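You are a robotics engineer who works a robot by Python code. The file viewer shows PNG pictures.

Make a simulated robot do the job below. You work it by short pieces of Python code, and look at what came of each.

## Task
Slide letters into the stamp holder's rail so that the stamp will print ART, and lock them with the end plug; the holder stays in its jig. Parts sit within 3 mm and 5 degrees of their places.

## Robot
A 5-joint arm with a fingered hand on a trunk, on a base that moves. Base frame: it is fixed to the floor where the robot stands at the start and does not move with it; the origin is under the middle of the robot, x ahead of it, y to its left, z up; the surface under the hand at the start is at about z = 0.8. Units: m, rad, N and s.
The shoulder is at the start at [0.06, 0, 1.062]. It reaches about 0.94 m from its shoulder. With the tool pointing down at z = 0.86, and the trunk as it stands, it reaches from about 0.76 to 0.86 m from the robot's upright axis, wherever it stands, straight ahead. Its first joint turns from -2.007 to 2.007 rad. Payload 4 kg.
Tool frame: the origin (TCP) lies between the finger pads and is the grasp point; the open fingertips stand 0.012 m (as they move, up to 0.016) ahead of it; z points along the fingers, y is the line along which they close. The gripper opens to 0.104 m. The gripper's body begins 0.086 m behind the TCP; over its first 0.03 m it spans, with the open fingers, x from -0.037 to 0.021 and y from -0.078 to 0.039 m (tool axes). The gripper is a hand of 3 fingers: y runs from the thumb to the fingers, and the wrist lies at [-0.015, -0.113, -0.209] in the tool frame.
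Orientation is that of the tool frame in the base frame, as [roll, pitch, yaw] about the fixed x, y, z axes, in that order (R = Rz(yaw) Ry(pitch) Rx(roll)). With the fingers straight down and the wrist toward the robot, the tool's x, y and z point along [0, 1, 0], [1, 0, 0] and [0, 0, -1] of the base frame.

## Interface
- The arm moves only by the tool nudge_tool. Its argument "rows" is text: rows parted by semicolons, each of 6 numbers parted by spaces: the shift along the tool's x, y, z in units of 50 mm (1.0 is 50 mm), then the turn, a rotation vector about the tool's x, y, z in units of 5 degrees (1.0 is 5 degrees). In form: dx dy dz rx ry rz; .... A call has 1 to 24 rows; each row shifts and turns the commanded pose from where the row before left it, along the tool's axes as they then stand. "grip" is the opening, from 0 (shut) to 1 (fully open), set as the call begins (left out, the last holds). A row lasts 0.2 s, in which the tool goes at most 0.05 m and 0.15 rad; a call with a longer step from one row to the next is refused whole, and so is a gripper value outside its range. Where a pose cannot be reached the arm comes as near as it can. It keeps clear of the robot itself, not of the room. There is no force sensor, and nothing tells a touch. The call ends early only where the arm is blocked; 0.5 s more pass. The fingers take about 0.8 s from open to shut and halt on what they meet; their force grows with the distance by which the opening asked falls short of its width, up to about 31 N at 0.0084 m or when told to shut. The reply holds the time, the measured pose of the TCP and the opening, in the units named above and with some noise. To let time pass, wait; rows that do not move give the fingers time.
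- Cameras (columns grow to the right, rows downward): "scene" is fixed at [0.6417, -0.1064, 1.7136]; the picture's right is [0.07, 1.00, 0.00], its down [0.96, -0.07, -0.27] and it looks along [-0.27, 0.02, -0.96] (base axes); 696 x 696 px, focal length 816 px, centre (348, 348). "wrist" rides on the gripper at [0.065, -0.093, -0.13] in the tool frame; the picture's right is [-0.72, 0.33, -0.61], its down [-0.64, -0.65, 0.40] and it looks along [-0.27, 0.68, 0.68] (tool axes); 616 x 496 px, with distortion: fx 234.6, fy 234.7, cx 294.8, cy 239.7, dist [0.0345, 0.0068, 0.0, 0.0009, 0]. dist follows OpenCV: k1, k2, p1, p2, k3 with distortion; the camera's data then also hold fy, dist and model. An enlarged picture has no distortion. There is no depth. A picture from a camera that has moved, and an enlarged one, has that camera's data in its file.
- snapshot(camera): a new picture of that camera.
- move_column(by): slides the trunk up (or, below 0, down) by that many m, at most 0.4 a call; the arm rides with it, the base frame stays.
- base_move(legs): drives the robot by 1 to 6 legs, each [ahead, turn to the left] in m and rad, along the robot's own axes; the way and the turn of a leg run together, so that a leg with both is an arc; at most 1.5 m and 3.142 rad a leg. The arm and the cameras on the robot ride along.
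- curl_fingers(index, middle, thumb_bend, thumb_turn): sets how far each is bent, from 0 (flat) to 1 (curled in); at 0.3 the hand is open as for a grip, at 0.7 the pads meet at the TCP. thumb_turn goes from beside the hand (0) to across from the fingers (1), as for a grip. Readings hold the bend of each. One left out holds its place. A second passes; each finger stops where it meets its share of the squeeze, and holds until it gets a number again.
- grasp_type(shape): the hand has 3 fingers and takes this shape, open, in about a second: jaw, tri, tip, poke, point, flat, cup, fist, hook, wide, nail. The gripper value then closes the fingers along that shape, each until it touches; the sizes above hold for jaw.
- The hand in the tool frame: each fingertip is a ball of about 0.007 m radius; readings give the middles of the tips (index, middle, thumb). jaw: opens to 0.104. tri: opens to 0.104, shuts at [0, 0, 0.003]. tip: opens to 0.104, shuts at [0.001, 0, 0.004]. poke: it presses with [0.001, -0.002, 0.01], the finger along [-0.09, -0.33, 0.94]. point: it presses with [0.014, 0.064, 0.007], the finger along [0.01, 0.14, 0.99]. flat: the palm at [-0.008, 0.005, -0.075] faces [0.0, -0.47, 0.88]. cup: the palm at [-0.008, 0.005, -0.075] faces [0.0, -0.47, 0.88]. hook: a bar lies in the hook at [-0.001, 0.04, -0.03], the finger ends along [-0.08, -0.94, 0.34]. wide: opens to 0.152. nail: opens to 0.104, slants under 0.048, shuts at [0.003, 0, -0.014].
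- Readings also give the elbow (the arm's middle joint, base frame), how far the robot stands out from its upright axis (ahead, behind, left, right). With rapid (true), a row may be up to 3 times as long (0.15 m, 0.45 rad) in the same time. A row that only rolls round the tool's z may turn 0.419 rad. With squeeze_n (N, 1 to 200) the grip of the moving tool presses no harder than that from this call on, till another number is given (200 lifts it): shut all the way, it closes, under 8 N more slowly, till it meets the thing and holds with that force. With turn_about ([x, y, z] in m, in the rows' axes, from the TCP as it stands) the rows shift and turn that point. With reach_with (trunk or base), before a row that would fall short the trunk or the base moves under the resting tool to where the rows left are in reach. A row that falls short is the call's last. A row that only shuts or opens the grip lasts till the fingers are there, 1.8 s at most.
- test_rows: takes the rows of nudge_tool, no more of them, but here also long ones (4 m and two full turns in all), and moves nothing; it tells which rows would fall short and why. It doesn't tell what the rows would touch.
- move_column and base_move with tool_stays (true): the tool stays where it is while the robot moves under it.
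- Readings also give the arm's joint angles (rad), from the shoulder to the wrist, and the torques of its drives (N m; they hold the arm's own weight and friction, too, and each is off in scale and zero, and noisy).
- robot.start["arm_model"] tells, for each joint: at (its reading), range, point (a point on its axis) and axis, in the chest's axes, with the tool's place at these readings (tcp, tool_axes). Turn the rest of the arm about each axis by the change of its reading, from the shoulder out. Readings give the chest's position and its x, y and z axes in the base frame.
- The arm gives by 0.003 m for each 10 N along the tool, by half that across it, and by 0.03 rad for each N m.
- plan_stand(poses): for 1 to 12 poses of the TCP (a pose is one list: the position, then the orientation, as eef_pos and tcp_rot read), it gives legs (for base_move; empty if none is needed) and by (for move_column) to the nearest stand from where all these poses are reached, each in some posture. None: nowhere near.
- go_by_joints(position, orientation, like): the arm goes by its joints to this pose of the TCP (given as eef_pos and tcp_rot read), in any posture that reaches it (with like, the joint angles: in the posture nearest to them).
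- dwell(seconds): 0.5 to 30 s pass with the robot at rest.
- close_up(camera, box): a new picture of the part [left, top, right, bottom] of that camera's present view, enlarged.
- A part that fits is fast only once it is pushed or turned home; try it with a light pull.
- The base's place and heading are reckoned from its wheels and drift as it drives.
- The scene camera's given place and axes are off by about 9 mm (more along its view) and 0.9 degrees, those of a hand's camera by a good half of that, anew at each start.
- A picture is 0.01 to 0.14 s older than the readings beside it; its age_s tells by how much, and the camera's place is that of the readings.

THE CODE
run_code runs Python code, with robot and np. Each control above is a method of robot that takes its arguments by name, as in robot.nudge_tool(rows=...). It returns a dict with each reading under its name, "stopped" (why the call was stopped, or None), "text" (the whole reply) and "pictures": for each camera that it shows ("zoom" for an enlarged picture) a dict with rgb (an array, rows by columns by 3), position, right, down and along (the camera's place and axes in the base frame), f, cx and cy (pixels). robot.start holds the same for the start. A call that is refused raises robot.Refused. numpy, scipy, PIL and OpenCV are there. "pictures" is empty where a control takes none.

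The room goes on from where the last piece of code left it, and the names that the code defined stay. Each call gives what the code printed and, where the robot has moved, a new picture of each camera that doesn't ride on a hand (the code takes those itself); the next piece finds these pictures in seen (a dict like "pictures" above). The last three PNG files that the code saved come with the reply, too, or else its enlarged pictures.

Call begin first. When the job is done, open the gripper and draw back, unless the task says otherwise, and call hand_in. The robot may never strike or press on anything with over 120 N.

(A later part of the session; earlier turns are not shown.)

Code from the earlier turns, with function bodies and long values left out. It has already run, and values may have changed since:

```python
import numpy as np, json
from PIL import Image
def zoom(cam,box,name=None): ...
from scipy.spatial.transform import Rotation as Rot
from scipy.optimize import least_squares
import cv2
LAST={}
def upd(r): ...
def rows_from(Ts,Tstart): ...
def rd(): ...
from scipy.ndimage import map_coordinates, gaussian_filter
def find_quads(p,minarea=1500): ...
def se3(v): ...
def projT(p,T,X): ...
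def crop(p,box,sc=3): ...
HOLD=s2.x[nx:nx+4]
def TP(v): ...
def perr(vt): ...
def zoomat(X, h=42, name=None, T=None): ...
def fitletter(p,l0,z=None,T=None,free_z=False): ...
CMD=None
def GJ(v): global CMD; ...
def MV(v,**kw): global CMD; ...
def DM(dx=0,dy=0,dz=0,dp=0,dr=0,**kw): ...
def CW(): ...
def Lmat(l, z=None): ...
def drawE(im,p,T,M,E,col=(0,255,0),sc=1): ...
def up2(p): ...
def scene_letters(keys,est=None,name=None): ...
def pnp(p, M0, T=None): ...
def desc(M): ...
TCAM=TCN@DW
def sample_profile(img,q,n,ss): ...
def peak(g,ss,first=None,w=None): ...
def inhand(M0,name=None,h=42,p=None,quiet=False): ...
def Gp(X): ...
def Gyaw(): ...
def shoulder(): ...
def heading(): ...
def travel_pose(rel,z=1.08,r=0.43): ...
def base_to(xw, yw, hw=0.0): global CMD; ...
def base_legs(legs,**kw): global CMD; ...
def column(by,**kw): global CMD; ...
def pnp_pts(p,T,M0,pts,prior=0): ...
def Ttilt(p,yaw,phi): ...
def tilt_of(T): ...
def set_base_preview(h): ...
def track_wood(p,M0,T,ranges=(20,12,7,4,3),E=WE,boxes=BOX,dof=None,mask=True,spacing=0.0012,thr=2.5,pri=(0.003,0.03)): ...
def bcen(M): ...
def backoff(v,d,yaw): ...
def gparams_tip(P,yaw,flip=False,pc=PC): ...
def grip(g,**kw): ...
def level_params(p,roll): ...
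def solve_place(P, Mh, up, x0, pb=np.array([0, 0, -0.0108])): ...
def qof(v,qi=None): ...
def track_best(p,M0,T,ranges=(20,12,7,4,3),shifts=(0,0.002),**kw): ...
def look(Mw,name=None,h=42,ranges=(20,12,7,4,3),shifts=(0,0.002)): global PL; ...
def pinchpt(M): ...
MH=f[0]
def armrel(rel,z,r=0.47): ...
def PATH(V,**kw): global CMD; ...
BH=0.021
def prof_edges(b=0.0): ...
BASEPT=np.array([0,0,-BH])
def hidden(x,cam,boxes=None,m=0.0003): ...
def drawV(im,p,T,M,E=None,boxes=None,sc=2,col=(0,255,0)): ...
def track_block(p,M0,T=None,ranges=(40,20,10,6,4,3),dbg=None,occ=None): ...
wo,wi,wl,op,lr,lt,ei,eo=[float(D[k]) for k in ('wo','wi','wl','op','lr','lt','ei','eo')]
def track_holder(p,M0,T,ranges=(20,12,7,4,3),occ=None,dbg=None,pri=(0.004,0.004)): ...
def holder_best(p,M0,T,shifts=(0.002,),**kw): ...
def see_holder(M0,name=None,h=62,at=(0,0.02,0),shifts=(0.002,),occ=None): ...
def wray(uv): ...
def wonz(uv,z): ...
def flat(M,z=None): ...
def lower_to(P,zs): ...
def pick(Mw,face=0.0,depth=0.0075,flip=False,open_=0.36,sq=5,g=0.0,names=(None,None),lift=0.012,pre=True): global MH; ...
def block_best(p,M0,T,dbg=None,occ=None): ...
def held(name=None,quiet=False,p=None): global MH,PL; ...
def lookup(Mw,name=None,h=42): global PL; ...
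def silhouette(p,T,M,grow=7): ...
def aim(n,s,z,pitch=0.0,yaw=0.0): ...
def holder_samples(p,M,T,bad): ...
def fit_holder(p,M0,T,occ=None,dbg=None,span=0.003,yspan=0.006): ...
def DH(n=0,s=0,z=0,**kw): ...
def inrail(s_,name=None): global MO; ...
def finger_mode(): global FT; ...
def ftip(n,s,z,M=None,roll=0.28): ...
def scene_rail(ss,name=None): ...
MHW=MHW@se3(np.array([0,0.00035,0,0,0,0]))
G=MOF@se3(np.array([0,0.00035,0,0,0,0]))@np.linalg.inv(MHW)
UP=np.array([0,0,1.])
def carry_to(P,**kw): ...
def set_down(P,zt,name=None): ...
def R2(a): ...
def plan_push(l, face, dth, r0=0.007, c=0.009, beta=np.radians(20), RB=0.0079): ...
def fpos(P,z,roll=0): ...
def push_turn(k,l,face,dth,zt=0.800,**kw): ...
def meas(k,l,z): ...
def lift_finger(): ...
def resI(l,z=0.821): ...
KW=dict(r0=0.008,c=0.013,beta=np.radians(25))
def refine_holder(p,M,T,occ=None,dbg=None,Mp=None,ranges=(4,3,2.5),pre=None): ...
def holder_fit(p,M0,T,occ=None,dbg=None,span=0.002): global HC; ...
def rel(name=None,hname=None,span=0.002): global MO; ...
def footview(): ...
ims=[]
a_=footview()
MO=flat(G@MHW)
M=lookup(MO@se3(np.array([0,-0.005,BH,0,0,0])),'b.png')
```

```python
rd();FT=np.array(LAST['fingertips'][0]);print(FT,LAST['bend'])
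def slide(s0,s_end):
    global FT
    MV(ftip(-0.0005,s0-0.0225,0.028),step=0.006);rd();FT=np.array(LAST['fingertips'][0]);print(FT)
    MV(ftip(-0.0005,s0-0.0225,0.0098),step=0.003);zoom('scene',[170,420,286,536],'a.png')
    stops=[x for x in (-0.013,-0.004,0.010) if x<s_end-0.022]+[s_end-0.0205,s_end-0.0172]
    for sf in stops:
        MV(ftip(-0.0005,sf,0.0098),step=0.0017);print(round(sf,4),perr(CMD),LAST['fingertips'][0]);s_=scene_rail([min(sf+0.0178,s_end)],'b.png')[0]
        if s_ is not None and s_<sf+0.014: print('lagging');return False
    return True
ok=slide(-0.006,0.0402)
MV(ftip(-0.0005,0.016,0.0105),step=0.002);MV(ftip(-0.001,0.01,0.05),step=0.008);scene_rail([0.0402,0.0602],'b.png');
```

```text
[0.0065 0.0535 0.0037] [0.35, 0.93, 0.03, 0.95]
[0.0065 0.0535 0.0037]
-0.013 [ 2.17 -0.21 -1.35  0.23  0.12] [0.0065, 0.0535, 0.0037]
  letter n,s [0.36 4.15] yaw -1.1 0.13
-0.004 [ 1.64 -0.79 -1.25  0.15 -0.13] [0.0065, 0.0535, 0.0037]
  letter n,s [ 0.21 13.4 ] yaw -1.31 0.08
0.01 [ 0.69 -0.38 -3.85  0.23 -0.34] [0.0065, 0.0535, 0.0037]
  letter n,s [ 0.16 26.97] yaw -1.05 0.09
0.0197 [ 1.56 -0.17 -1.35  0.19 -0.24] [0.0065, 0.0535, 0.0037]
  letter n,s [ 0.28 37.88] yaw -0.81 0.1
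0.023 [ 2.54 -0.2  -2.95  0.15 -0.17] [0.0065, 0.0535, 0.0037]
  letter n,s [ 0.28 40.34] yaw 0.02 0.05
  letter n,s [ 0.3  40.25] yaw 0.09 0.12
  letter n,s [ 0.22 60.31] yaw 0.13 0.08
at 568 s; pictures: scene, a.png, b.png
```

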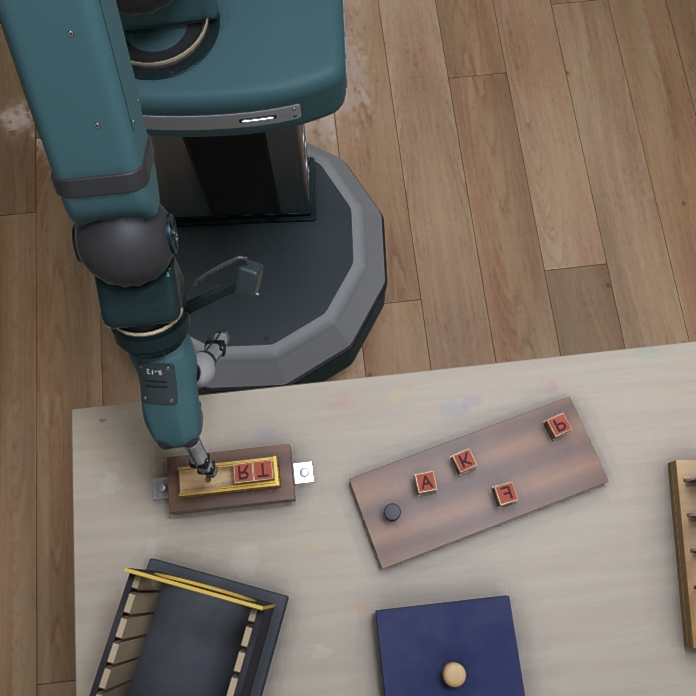

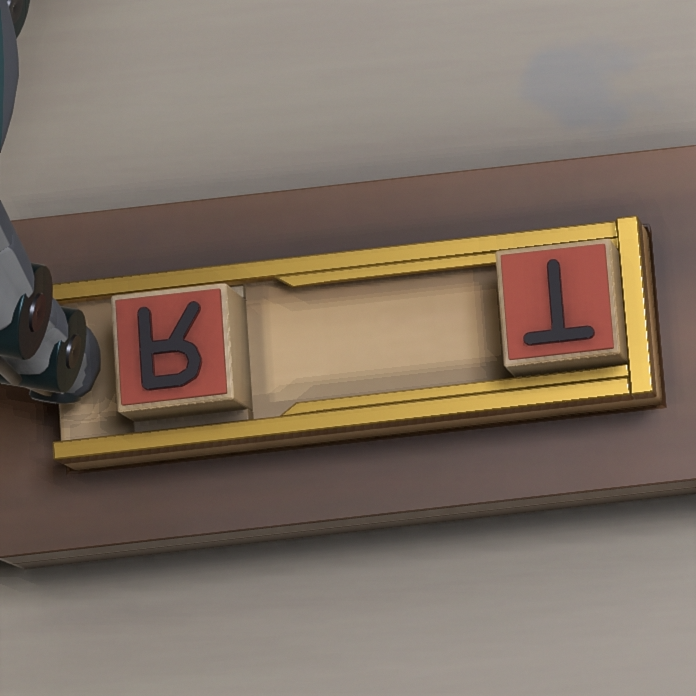

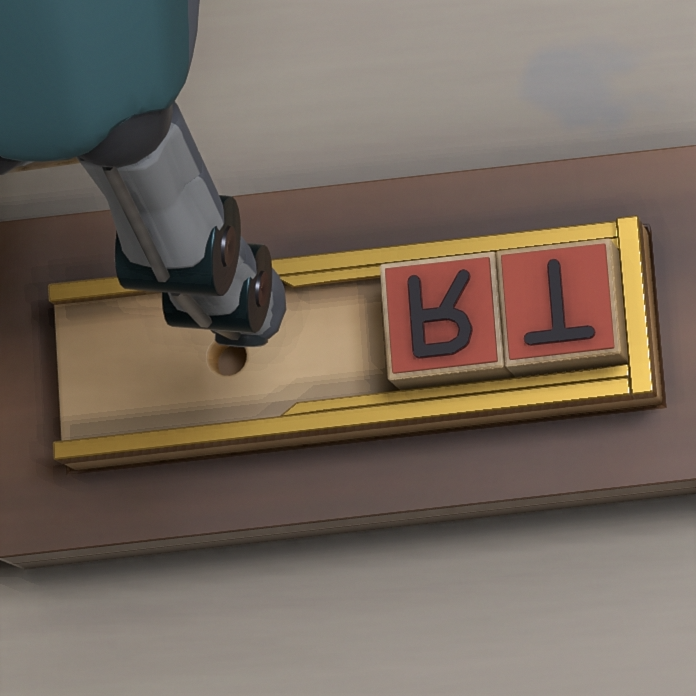

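```python
INRAIL=[0.0602,0.0402];MHW=MHW@se3(np.array([0.00025,0.0001,0,0,0,0]))
DM(dz=0.06,step=0.02);upd(robot.grasp_type(shape='tip'));grip(0.35)
lA=scene_letters('A')['A'];MA=G@Lmat(lA);yA=np.arctan2(MA[1,0],MA[0,0])
vf=gparams_tip(MA[:3,3]+[0,0,0.07],yA,flip=-1);vg=gparams_tip(MA[:3,3]+[0,0,-0.007],yA,flip=-1)
qi=np.array([-0.46,1.1,0,0.9,0,1.6,-2.7]);print(vf,tilt_of(TP(vf)),qof(vf,qi),qof(vg,qi),(TP(vg)@TCAM)[:3,3])
v0=np.r_[Gp([0.52,-0.02,0.93]),0,0];GJ(v0);print(perr(CMD))
Ts=[TP(v0+(vf-v0)*s__) for s__ in np.linspace(0,1,13)]
print(robot.test_rows(rows=rows_from(Ts[1:],Ts[0]))['text']);print(np.array([(T@TCAM)[:3,3] for T in Ts]))
```

```text
grip 0.0353 [[-0.0003, 0.0248, 0.0037], [-0.0085, -0.0036, -0.047], [0.0006, -0.0261, 0.0036]] [0.56, 0.93, 0.57, 1.0]
A (array([ 0.5459, -0.0193]), 187.2, 0.11)
[ 0.5462 -0.0156  0.9083  1.3658 -2.6046] -19.71437937356927 (array([-0.57,  1.17,  0.  ,  0.66,  0.  ,  2.01, -2.61]), 0.0102) (array([-0.57,  1.38,  0.  ,  0.47,  0.  ,  2.01, -2.6 ]), 0.0) [ 0.6387 -0.0256  0.9767]
[-1.33  0.63  0.07 -0.02 -0.12]
would fall short: row 12 (row 12: joint 4 at its end (1 is at the shoulder); short by 0.003 m and 0.07 rad; the last pose is in reach with the trunk moved by 0.05 m; with reach_with the robot looks for a place from which the rows are in reach)
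fingertips at the last pose, as now bent (base frame): [[0.521, -0.02, 0.904], [0.547, 0.009, 0.949], [0.572, -0.013, 0.905]]
[[ 0.4088  0.0018  1.0595]
 [ 0.4127  0.0012  1.0594]
 [ 0.4181 -0.0024  1.0608]
 [ 0.4258 -0.0081  1.0638]
 [ 0.4367 -0.015   1.0683]
 [ 0.4514 -0.022   1.0737]
 [ 0.4701 -0.0282  1.0793]
 [ 0.4928 -0.0328  1.0838]
 [ 0.519  -0.0354  1.0861]
 [ 0.5479 -0.0357  1.0851]
 [ 0.5783 -0.034   1.0798]
 [ 0.609  -0.0304  1.0694]
 [ 0.6387 -0.0256  1.0537]]
at 575 s; pictures: scene, 823_zoom.png
```

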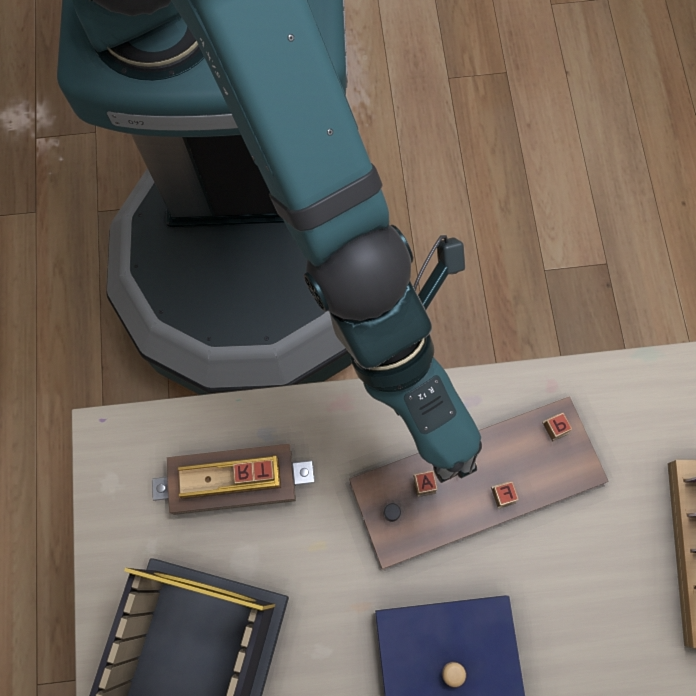

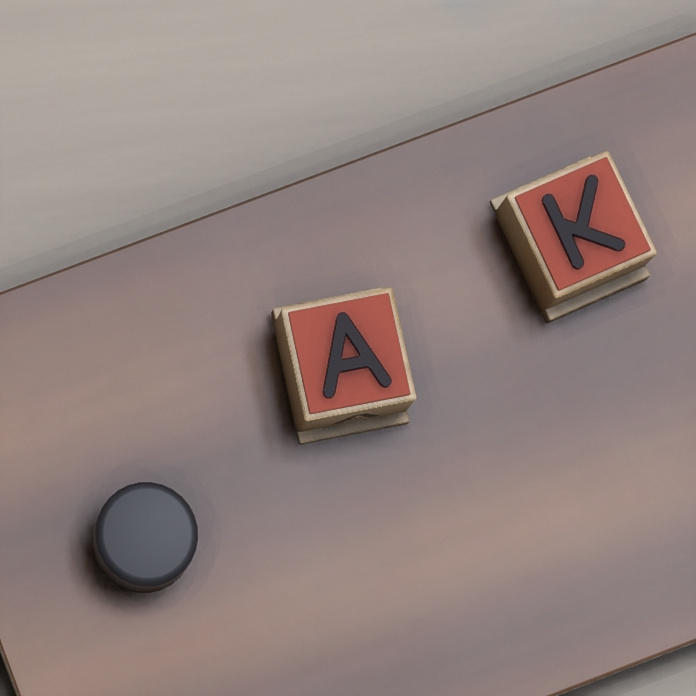

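```python
vn=gparams_tip(MA[:3,3]+[0,0,-0.007],yA-np.pi);print(vn,tilt_of(TP(vn)))
Mh=np.linalg.inv(TP(vn))@MA
for zz in (0.8,0.83,0.86):
    v=solve_place(Gp([0.472,-0.07,zz]),Mh,UP,[1.36,-2.65],pb=BASEPT);print(zz,v,qof(v,qi),(TP(v)@TCAM)[:3,3],np.degrees(np.arctan2(*(TP(v)@Mh)[[1,0],0])))
```

```text
[ 0.5484 -0.0174  0.8314 -0.0384  0.3924] -13.984636786594317
0.8 [ 0.4726 -0.0673  0.8174  1.3299 -2.7493] (array([-0.55,  0.96,  0.  ,  1.32,  0.  ,  1.54, -2.75]), 0.0) [ 0.5689 -0.0828  0.96  ] 12.869204658516495
0.83 [ 0.4726 -0.0673  0.8474  1.3299 -2.7493] (array([-0.55,  0.91,  0.  ,  1.33,  0.  ,  1.58, -2.75]), 0.0) [ 0.5689 -0.0828  0.99  ] 12.869204658516495
0.86 [ 0.4726 -0.0673  0.8774  1.3299 -2.7493] (array([-0.55,  0.86,  0.  ,  1.33,  0.  ,  1.64, -2.75]), 0.0) [ 0.5689 -0.0828  1.02  ] 12.869204658516495
at 575 s; pictures: none, as the robot has not moved
```

```python
v=gparams_tip(MA[:3,3]+[0,0,0.06],yA-np.pi);MV(v,step=0.02)
Mw=pick(MA,face=-np.pi,depth=0.008,g=0.16,sq=12,lift=0.008,open_=0.35,names=(None,'a.png'));rd();rd();held()
DM(dz=0.03,step=0.008);P=Gp([0.475,-0.072,0.845]);carry_to(P,step=0.015);held('b.png');print(perr(CMD))
```

```text
block ((array([548.53, -19.82, 835.46]), array([  -0.13,    0.17, -172.5 ])), 0.14, 112, 'in tool', (array([-5.98, -0.2 , 13.86]), array([-166.14,   -0.2 ,  -89.9 ]))) 
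tilt -13.8 [ 0.37 -0.28  0.44 -0.03  0.06]
block ((array([549.25, -18.13, 834.04]), array([   0.29,    0.3 , -172.26])), 0.18, 156, 'in tool', (array([ 3.11, -0.07, -2.51]), array([-165.88,   -0.23,  -90.3 ]))) pnp
pinch in block [ 1.   1.5 -6.6]
block ((array([548.33, -18.24, 834.79]), array([   0.32,    0.22, -172.14])), 0.2, 147, 'in tool', (array([ 2.14, -1.96, -4.98]), array([-165.85,   -0.16,  -90.27]))) pnp
pinch in block [-0.9  0.  -8.7]
grip 0.0187 [[0.0003, 0.0146, 0.0028], [-0.0078, -0.003, -0.0568], [-0.0001, -0.0167, 0.0012]] [0.64, 1.0, 0.63, 1.0]
held (array([ 2.03, -0.07, -5.51]), array([-166.04,    1.52,  -89.98])) (0.16, 111) world (array([550.23, -18.23, 835.28]), array([   0.13,   -1.48, -172.02])) w 0.0187
held (array([ 2.22, -0.08, -5.66]), array([-166.17,    2.21,  -89.41])) (0.13, 118) world (array([550.21, -18.08, 843.47]), array([  -0.01,   -2.29, -172.42])) w 0.0185
held (array([ 2.2 , -0.05, -5.62]), array([-166.18,    2.18,  -89.42])) (0.15, 118) world (array([550.23, -18.09, 843.43]), array([  -0.02,   -2.25, -172.41])) w 0.0185
held (array([ 2.17, -0.81, -5.51]), array([-166.08,    0.24,  -89.95])) (0.12, 131) world (array([476.04, -69.93, 865.88]), array([   0.12,    2.01, -173.41])) w 0.0197
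[-0.97 -0.6   0.55 -0.19 -0.08]
at 588 s; pictures: scene, a.png, b.png
```

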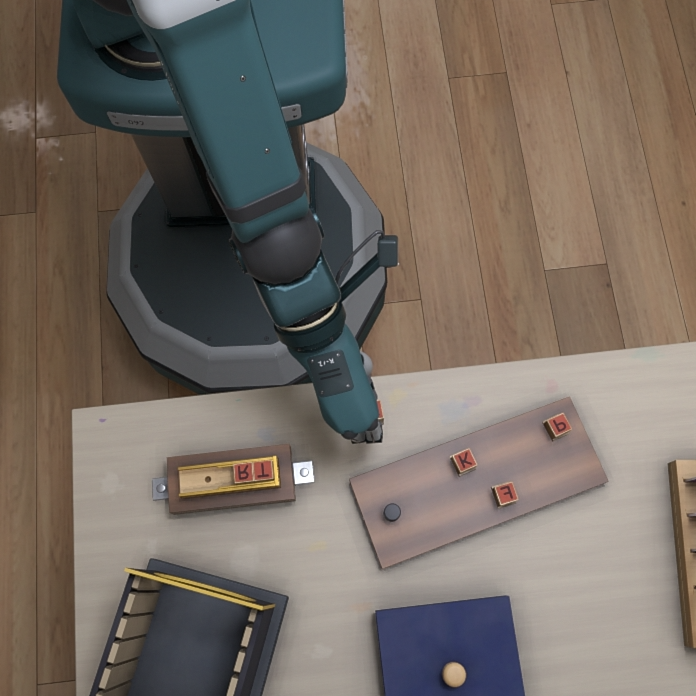

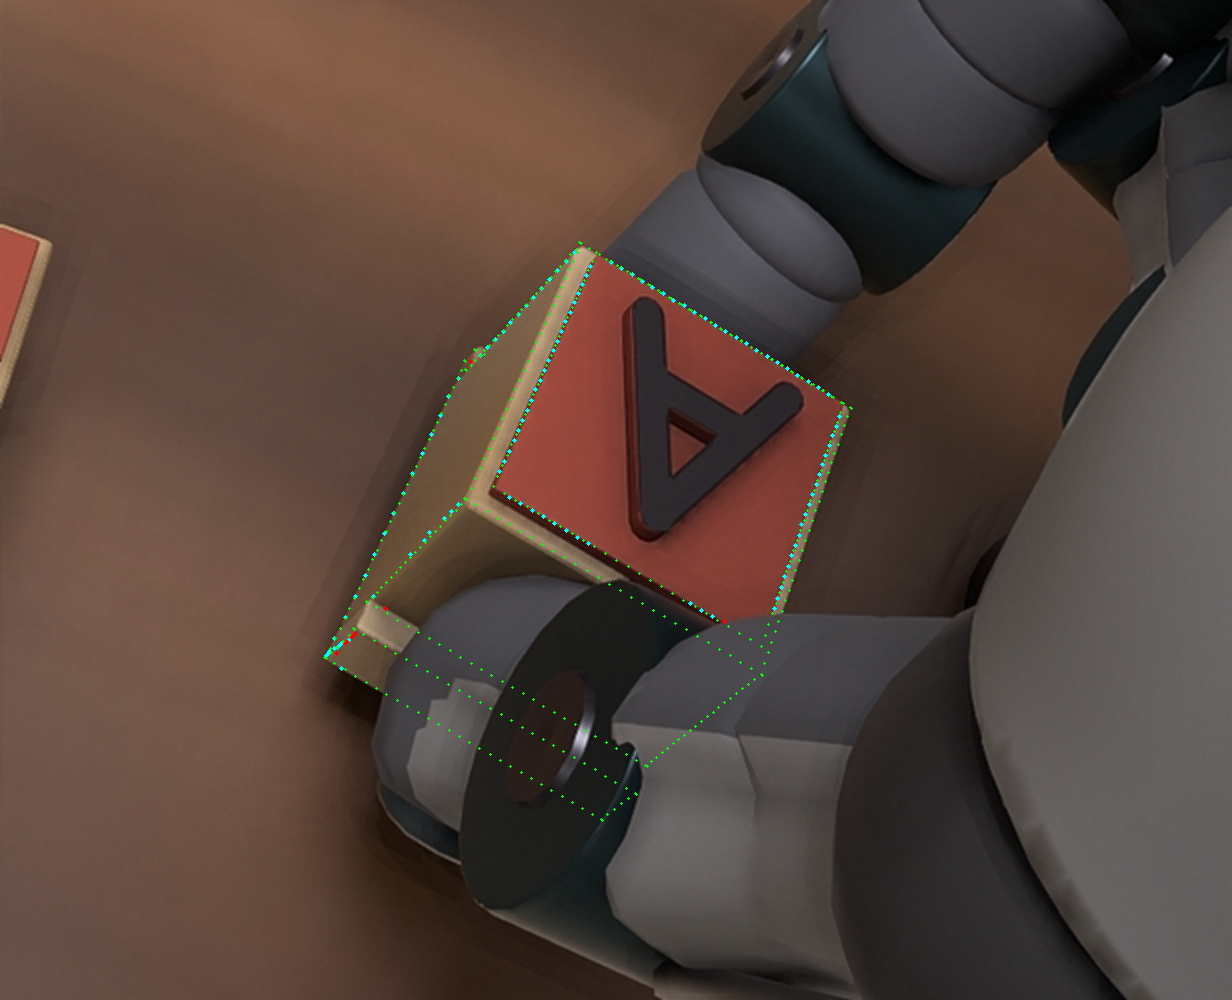

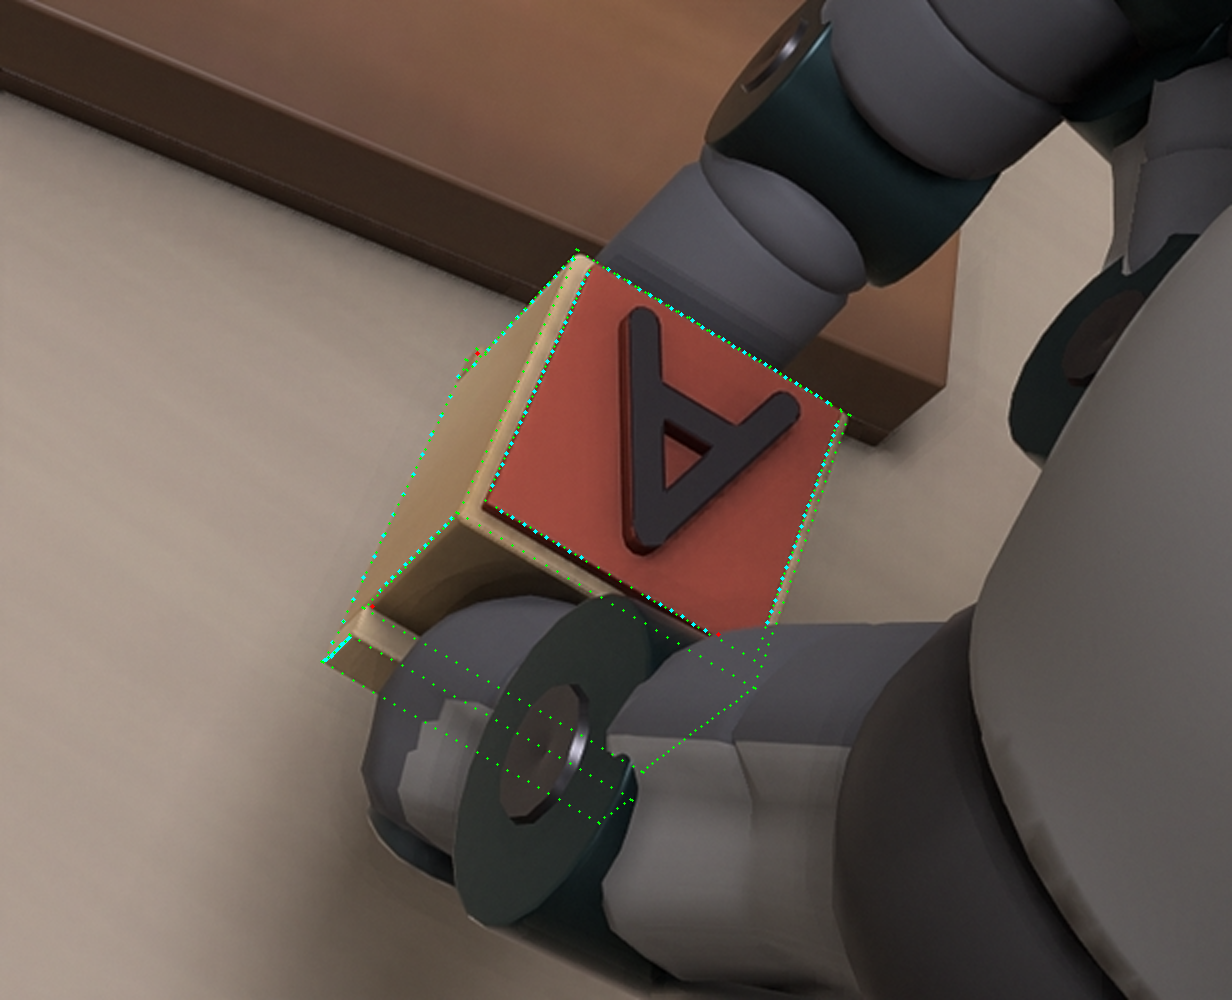

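```python
v=solve_place(Gp([0.472,-0.072,0.84]),MH,UP,[1.33,-2.75],pb=BASEPT);print(v,qof(v,qi))
MV(v,astep=0.1);print(perr(CMD),LAST['joint angles']);held('b.png')
M=set_down(Gp([0.472,-0.072,0.8]),0.800,'a.png');DM(dz=0.05,step=0.015)
MV(np.r_[Gp([0.46,-0.11,0.91]),0,0],astep=0.14);GJ(CMD)
Mwld=np.linalg.inv(G)@M;lA=meas('A',np.r_[Mwld[:2,3],np.arctan2(Mwld[1,0],Mwld[0,0])],0.821)
```

```text
[ 0.4728 -0.0693  0.8552  1.3337 -2.753 ] (array([-0.55,  0.9 ,  0.  ,  1.33,  0.  ,  1.6 , -2.75]), 0.0)
[ 0.6  -1.11 -0.97  0.21 -0.22] [-0.545, 0.899, 0.0, 1.332, 0.0, 1.604, -2.754]
held (array([ 2.38, -0.92, -5.47]), array([-165.98,    0.81,  -89.77])) (0.14, 116) world (array([473.95, -70.05, 861.05]), array([ 0.09, -0.6 , 12.76])) w 0.0167
held (array([ 2.62, -0.82, -5.62]), array([-166.16,    2.43,  -89.41])) (0.16, 123) world (array([473.74, -70.08, 829.2 ]), array([-0.18, -1.66, 12.95])) w 0.0163
held (array([ 2.8 , -0.69, -6.08]), array([-165.98,    2.84,  -89.87])) (0.14, 124) world (array([473.7 , -69.96, 822.29]), array([ 0.2 , -0.29, 14.23])) w 0.0159
[ 0.24 -0.64 -0.46 -0.37 -0.06]
grip 0.0247 [[-0.0013, 0.0206, 0.0043], [-0.0093, -0.0035, -0.0484], [0.0002, -0.0195, 0.0033]] [0.59, 0.93, 0.61, 1.0]
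grip 0.0334 [[0.0005, 0.0238, 0.0045], [-0.0091, -0.0037, -0.0468], [0.0003, -0.0259, 0.0025]] [0.56, 0.93, 0.57, 1.0]
block ((array([473.41, -69.97, 822.29]), array([ 0.13, -0.32, 13.79])), 0.16, 165, 'in tool', (array([ 2.74, -0.4 , -6.08]), array([-166.03,    2.76,  -89.43]))) 
edge fit ((array([469.02, -69.98, 823.24]), array([-13.43,  22.42,  11.09])), (0.3376694659100182, 103))
A [ 0.4686 -0.0699] yaw 11.1 minus arm direction -14.0
at 615 s; pictures: scene, b.png, a.png
```

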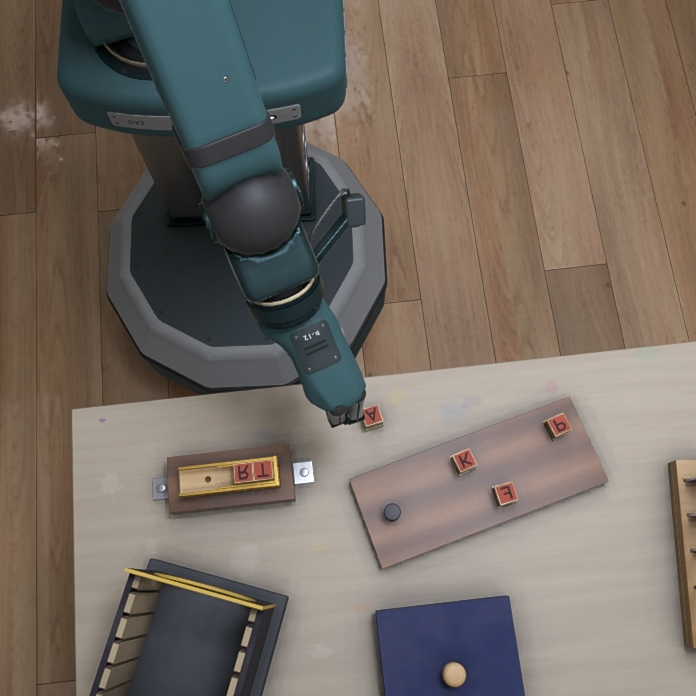

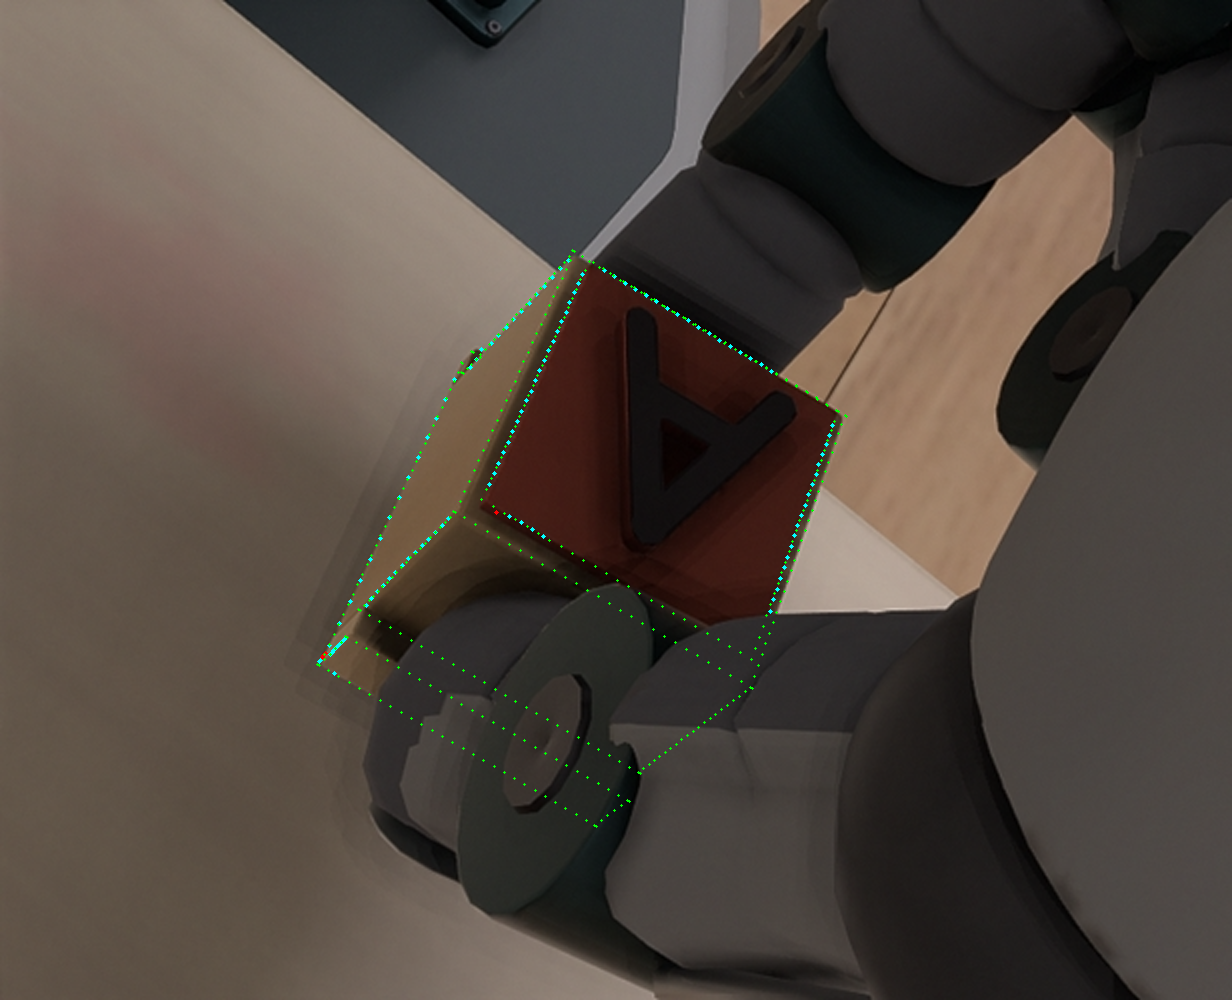

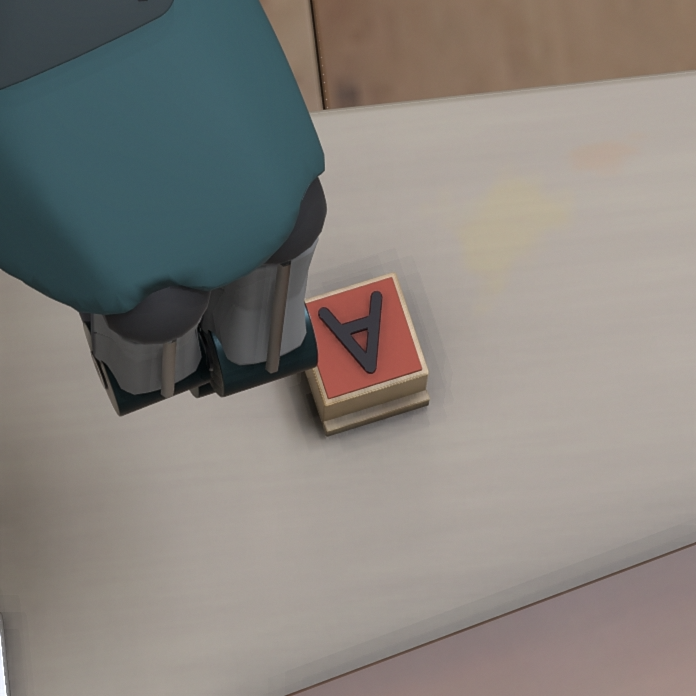

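```python
DM(dy=-0.04,step=0.02);finger_mode();rd();FT=np.array(LAST['fingertips'][0]);print(FT);lA=meas('A',lA,0.821)
for i in range(4):
    e=np.degrees(resI(lA))-1.5
    if abs(e)<1.3 or e>0: break
    lA=push_turn('A',lA,-np.pi/2,np.radians(-e*0.85),**KW)
lift_finger();DM(dz=0.03,step=0.015);DM(dy=-0.07,step=0.02);lA=meas('A',lA,0.821)
```

```text
[[0.0057, 0.0514, 0.0045], [-0.0094, -0.0134, -0.0461], [0.0018, -0.0776, -0.0062]]
[0.0057 0.0514 0.0045]
A [ 0.4687 -0.0705] yaw 13.9 minus arm direction -11.1
predicted [ 0.4695 -0.0742] 24.7 travel 5.6
A [ 0.469  -0.0718] yaw 17.2 minus arm direction -7.6
predicted [ 0.4696 -0.0744] 25.1 travel 4.1
A [ 0.4692 -0.0726] yaw 18.8 minus arm direction -6.0
predicted [ 0.4697 -0.0747] 25.2 travel 3.3
A [ 0.4692 -0.0726] yaw 18.8 minus arm direction -6.0
predicted [ 0.4697 -0.0747] 25.2 travel 3.3
A [ 0.4692 -0.0726] yaw 18.8 minus arm direction -5.9
A [ 0.4692 -0.0726] yaw 18.8 minus arm direction -6.0
at 636 s; pictures: scene, a.png
```

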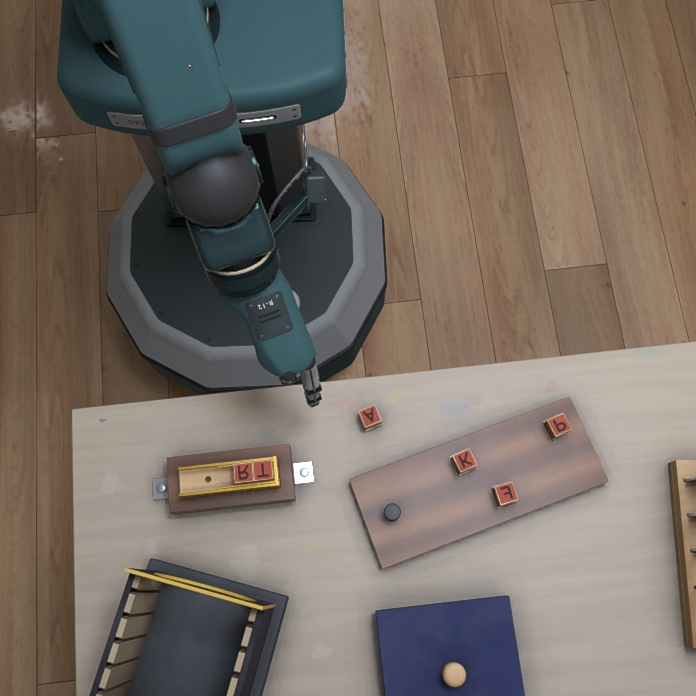

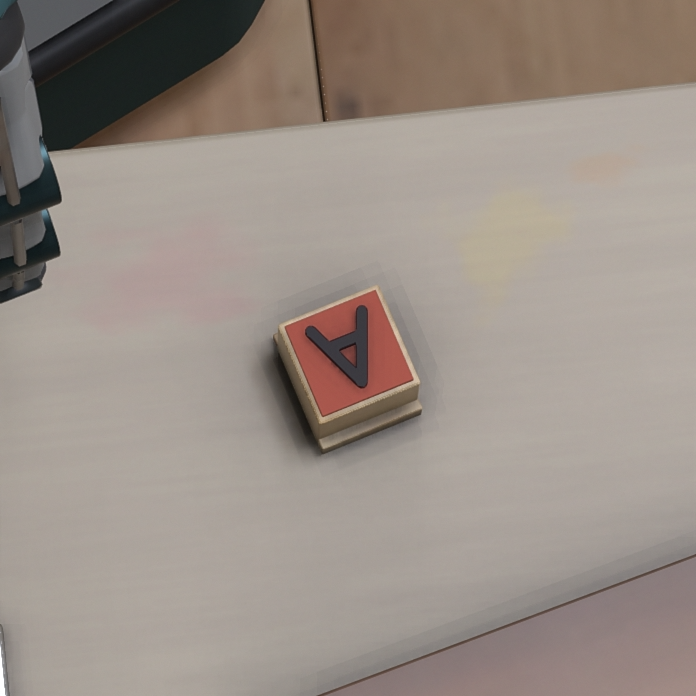

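```python
for i in range(3):
    e=np.degrees(resI(lA))-1.5
    if abs(e)<1.3 or e>0: break
    lA=push_turn('A',lA,-np.pi/2,np.radians(-e*0.9),RB=0.0056,**KW)
lift_finger();DM(dz=0.03,step=0.015);DM(dy=-0.07,step=0.02);lA=meas('A',lA,0.821)
```

```text
predicted [ 0.4698 -0.0748] 25.6 travel 3.5
A [ 0.4698 -0.0745] yaw 22.7 minus arm direction -1.8
predicted [ 0.4701 -0.0755] 25.8 travel 1.6
A [ 0.4699 -0.0751] yaw 23.5 minus arm direction -1.0
predicted [ 0.4701 -0.0758] 25.8 travel 1.2
A [ 0.47  -0.076] yaw 25.6 minus arm direction 1.3
A [ 0.47  -0.076] yaw 25.7 minus arm direction 1.4
at 649 s; pictures: scene, a.png
```

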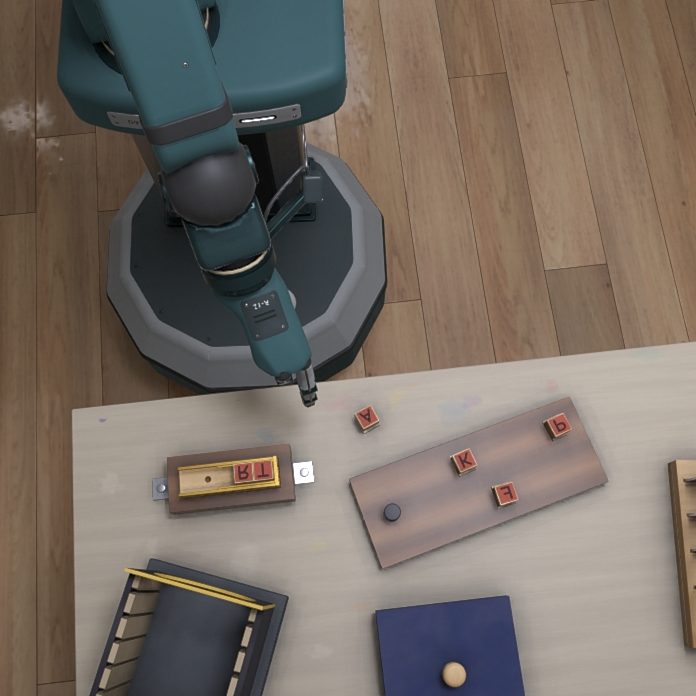

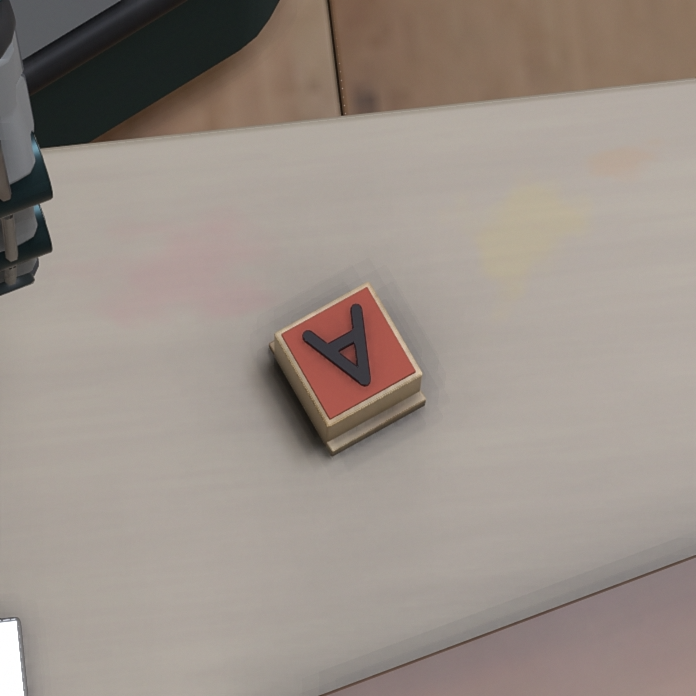

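```python
ps=zoom('scene',[170,420,286,536]);LM=[]
for s_ in INRAIL:
    M=MHW@se3(np.array([0,s_,BH,0,0,0]));f=fitletter(ps,np.r_[M[:2,3],HOLD[3]],z=M[2,3]);LM.append(np.linalg.inv(MHW)@Lmat(f[0],M[2,3]));print(desc(LM[-1]))
CQ=np.array([[1,1,0],[-1,1,0],[-1,-1,0],[1,-1,0]])*0.00898
def holder_by_letters(M0):
    T=CW();p=zoomat((M0@[0,np.mean(INRAIL),BH,1])[:3],T=TP(CMD),h=50);Qs=find_quads(p);X=[];U=[]
    for L in LM:
        C=CQ@L[:3,:3].T+L[:3,3];q=projT(p,T,C@M0[:3,:3].T+M0[:3,3])
        if not Qs: break
        Q=min(Qs,key=lambda Q:np.linalg.norm(Q.mean(0)-q.mean(0)))
        if np.linalg.norm(Q.mean(0)-q.mean(0))>45: continue
        X.append(C);U.append(np.roll(Q,min(range(4),key=lambda s:np.linalg.norm(np.roll(Q-Q.mean(0),s,0)-(q-q.mean(0)))),0))
    if not X: print('no landmarks');Image.fromarray(p['rgb']).save('c.png');return None
    X=np.vstack(X);U=np.vstack(U);M0=flat(M0)
    def res(x): M=M0@se3(x);return np.r_[(projT(p,T,X@M[:3,:3].T+M[:3,3])-U).ravel()/0.25,x[3:5]/0.002]
    s=least_squares(res,np.zeros(6),x_scale=1e-3);return M0@se3(s.x),len(X)//4,round(float(0.25*np.sqrt(np.mean(s.fun[:-2]**2))),2)
def rel2(name=None):
    global MO
    Mw=held(name,quiet=True);f=holder_by_letters(MO)
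    if f: MO=f[0]
    R=np.linalg.inv(MO)@Mw@se3(np.r_[BASEPT,0,0,0]);C=np.array([[.012,.01,0],[.012,-.01,0],[-.012,.01,0],[-.012,-.01,0]])@R[:3,:3].T+R[:3,3]
    print('base in holder (n,s,z)',*desc(R),'gaps +x',np.round((wi-C[:2,0])*1000,2),'-x',np.round((wi+C[2:,0])*1000,2),'\n     fit',f and f[1:],*desc(MO),'inhand',*desc(MH));return R
upd(robot.grasp_type(shape='tip'));grip(0.34)
MA=G@Lmat(lA,0.821);v=gparams_tip(MA[:3,3]+[0,0,0.065],lA[2]+Gyaw());GJ(v)
Mw=pick(MA,depth=0.0072,g=0.16,sq=12,lift=0.008,open_=0.34);rd();rd();held()
DM(dz=0.06,step=0.012);MO=G@MHW
MV(aim(0,-0.005,0.032),step=0.015);MV(aim(-0.0005,-0.005,0.014),step=0.005);R=rel2('a.png')
MV(aim(-0.0014,-0.005,0.0098),step=0.002);R=rel2('a.png')
```

```text
(array([-0.04, 60.21, 21.  ]), array([0.  , 0.  , 0.13]))
(array([ 0.06, 40.15, 21.  ]), array([0.  , 0.  , 0.13]))
grip 0.0337 [[0.0002, 0.0253, 0.0041], [-0.009, -0.0039, -0.0476], [0.0001, -0.025, 0.0028]] [0.55, 0.93, 0.57, 1.0]
block ((array([472.87, -74.89, 822.52]), array([-0.53,  0.13, 26.02])), 0.28, 149, 'in tool', (array([-1.14, -0.52, 14.83]), array([-179.62,   -0.14,   90.03]))) 
tilt 1.0 [-0.14  1.2  -0.72  0.1   0.42]
block ((array([472.64, -76.62, 821.57]), array([-0.21,  0.2 , 26.05])), 0.18, 137, 'in tool', (array([-1.56, -1.97, -2.73]), array([-179.2 ,   -0.2 ,   89.97]))) pnp
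pinch in block [ 1.   1.5 -6.2]
block ((array([471.79, -75.47, 821.56]), array([-0.  ,  0.09, 26.05])), 0.23, 157, 'in tool', (array([ 1.3 , -1.23, -3.72]), array([-179.  ,   -0.09,   89.78]))) pnp
pinch in block [ 0.2 -1.4 -7.2]
block ((array([471.89, -75.62, 821.85]), array([-0.07,  0.1 , 26.13])), 0.22, 150, 'in tool', (array([-0.3 , -0.97, -3.98]), array([-179.07,   -0.09,   89.88]))) 
pinch in block [-0.   0.2 -7.5]
grip 0.0175 [[0.0008, 0.0153, 0.0036], [-0.009, -0.0039, -0.0476], [0.0004, -0.0175, 0.0029]] [0.62, 0.93, 0.63, 1.0]
held (array([ 0.65, -1.21, -6.1 ]), array([-179.42,   -2.  ,   90.19])) (0.18, 129) world (array([471.24, -74.84, 823.95]), array([-0.43,  2.  , 25.79])) w 0.0175
held (array([ 0.29, -0.96, -5.77]), array([-179.89,   -0.76,   89.55])) (0.21, 103) world (array([471.63, -75.06, 831.63]), array([-0.9 ,  0.76, 26.45])) w 0.0163
held (array([ 0.43, -0.91, -6.04]), array([-179.7 ,   -0.74,   89.71])) (0.26, 105) world (array([471.61, -74.9 , 831.9 ]), array([-0.71,  0.75, 26.29])) w 0.0179
no landmarks
base in holder (n,s,z) [-0.55 -5.01 13.82] [-0.27  0.24 -0.26] gaps +x [0.97 1.06] -x [-0.04 -0.13] 
     fit None [ 531.71 -245.32  834.2 ] [0.   0.   3.15] inhand [ 0.35 -0.87 -5.86] [-179.49   -0.99   89.98]
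no landmarks
base in holder (n,s,z) [-1.65 -5.18  9.46] [-0.51  1.43 -0.86] gaps +x [1.97 2.27] -x [-1.04 -1.33] 
     fit None [ 531.71 -245.32  834.2 ] [0.   0.   3.15] inhand [ 0.19 -0.6  -5.5 ] [-179.56   -2.43   90.82]
at 669 s; pictures: scene, a.png, c.png
```

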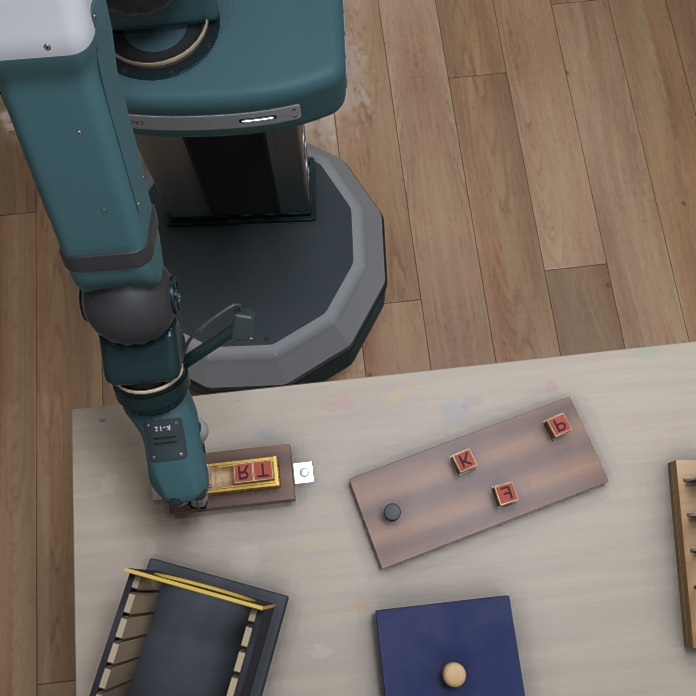

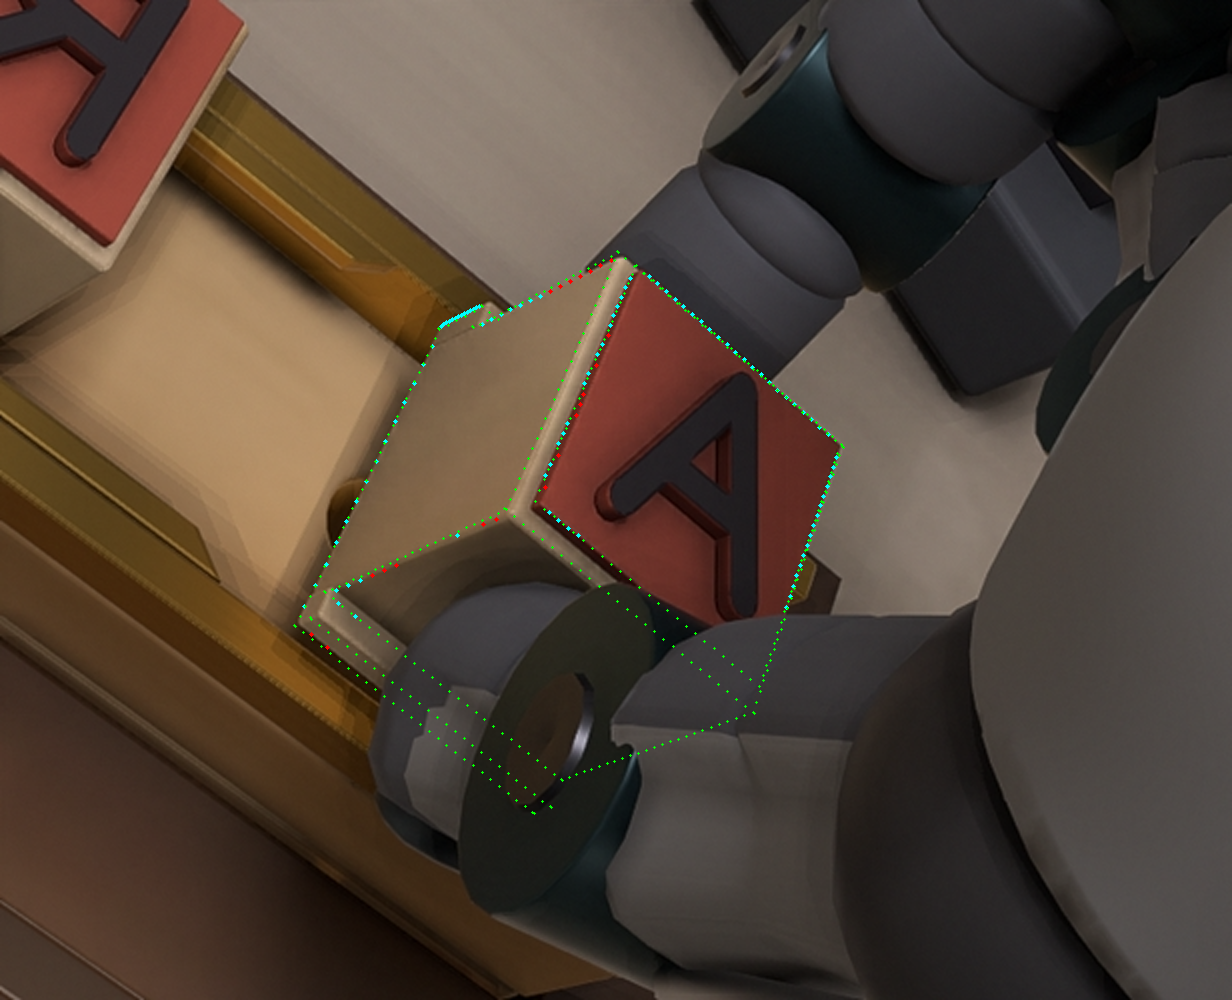

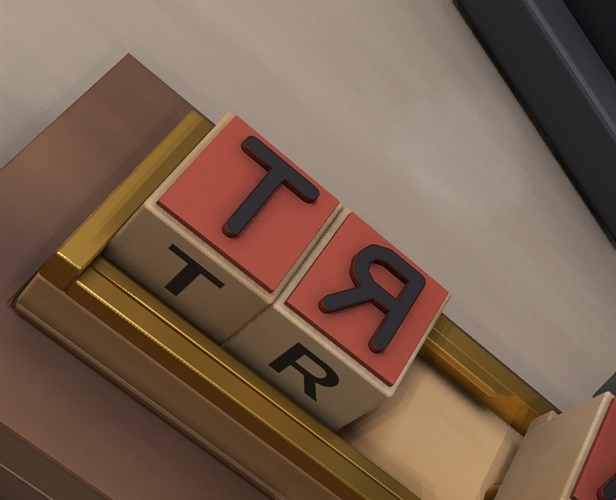

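```python
def holder_by_letters(M0):
    T=CW();p=zoomat((M0@[0,np.mean(INRAIL),BH,1])[:3],T=TP(CMD),h=50);M=flat(M0);M0=M.copy()
    f=gaussian_filter(p['rgb'].astype(float),(0.7,0.7,0));sig=f[...,0]-f[...,1];rn=sig/(f[...,0]+f[...,1]+10)
    m=((rn>0.27)&((f[...,1]-f[...,2])<0.16*f[...,0])).astype(np.uint8);m=cv2.morphologyEx(m,cv2.MORPH_OPEN,np.ones((3,3),np.uint8))
    hull=np.zeros(m.shape,np.uint8);cs=[c for c in cv2.findContours(m,cv2.RETR_EXTERNAL,cv2.CHAIN_APPROX_NONE)[0] if cv2.contourArea(c)>2500];cen=[]
    for c in cs: cv2.fillConvexPoly(hull,cv2.convexHull(c),1);mo=cv2.moments(cv2.convexHull(c));cen.append([mo['m10']/mo['m00'],mo['m01']/mo['m00']])
    cen=np.array(cen);hs=gaussian_filter(hull.astype(float),1.2)
    q=projT(p,T,np.array([(M@L)[:3,3] for L in LM]));tg=np.array([cen[np.argmin(np.linalg.norm(cen-x,axis=1))] for x in q])
    s=least_squares(lambda x:(projT(p,T,np.array([(M@L)[:3,3] for L in LM])+[x[0],x[1],0])-tg).ravel(),[0,0],x_scale=1e-3);M[:2,3]+=s.x
    for R_ in (7,5,3,2.5):
        X=[];Q=[];N=[];ss=np.arange(-R_,R_+.01,0.25)
        for L in LM:
            C=CQ@L[:3,:3].T+L[:3,3];c0=projT(p,T,(M@L)[:3,3])[0]
            for i in range(4):
                P=C[i]+(C[(i+1)%4]-C[i])*np.linspace(0.08,0.92,20)[:,None];U=projT(p,T,P@M[:3,:3].T+M[:3,3]);t=U[-1]-U[0];t/=np.linalg.norm(t);n=np.array([t[1],-t[0]]);n*=np.sign(n@(U.mean(0)-c0))
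                for x,u in zip(P,U):
                    k=peak(-np.gradient(sample_profile(sig,u,n,ss))*4*(sample_profile(rn,u,n,ss-2.5)>0.27),ss,first=0.5)
                    if k is not None and k[1]>3: X.append(x);Q.append(u+n*k[0]);N.append(n)
        X,Q,N=map(np.array,(X,Q,N))
        def res(x):
            Mx=M@se3(x);r=((projT(p,T,X@Mx[:3,:3].T+Mx[:3,3])-Q)*N).sum(1);return np.r_[r/(1+(r/0.5)**2)**0.25,Mx[2,:2]/0.002]
        s=least_squares(res,np.zeros(6),x_scale=1e-3);M=M@se3(s.x)
    return M,len(X),round(float(np.median(np.abs(s.fun[:-2]))),2)
R=rel2();R=rel2()
```

```text
base in holder (n,s,z) [-3.22 -3.98  9.8 ] [-0.59  1.51 -1.31] gaps +x [3.47 3.92] -x [-2.53 -2.98] 
     fit (160, 0.08) [ 533.32 -246.43  833.86] [-0.01 -0.04  3.51] inhand [ 0.2  -0.59 -5.49] [-179.65   -2.48   90.91]
base in holder (n,s,z) [-3.19 -3.98  9.79] [-0.57  1.48 -1.28] gaps +x [3.44 3.88] -x [-2.5  -2.94] 
     fit (160, 0.08) [ 533.3  -246.43  833.86] [-0.01 -0.05  3.5 ] inhand [ 0.2  -0.59 -5.49] [-179.63   -2.44   90.89]
at 669 s; pictures: 939_zoom.png, 940_zoom.png, 941_zoom.png
```

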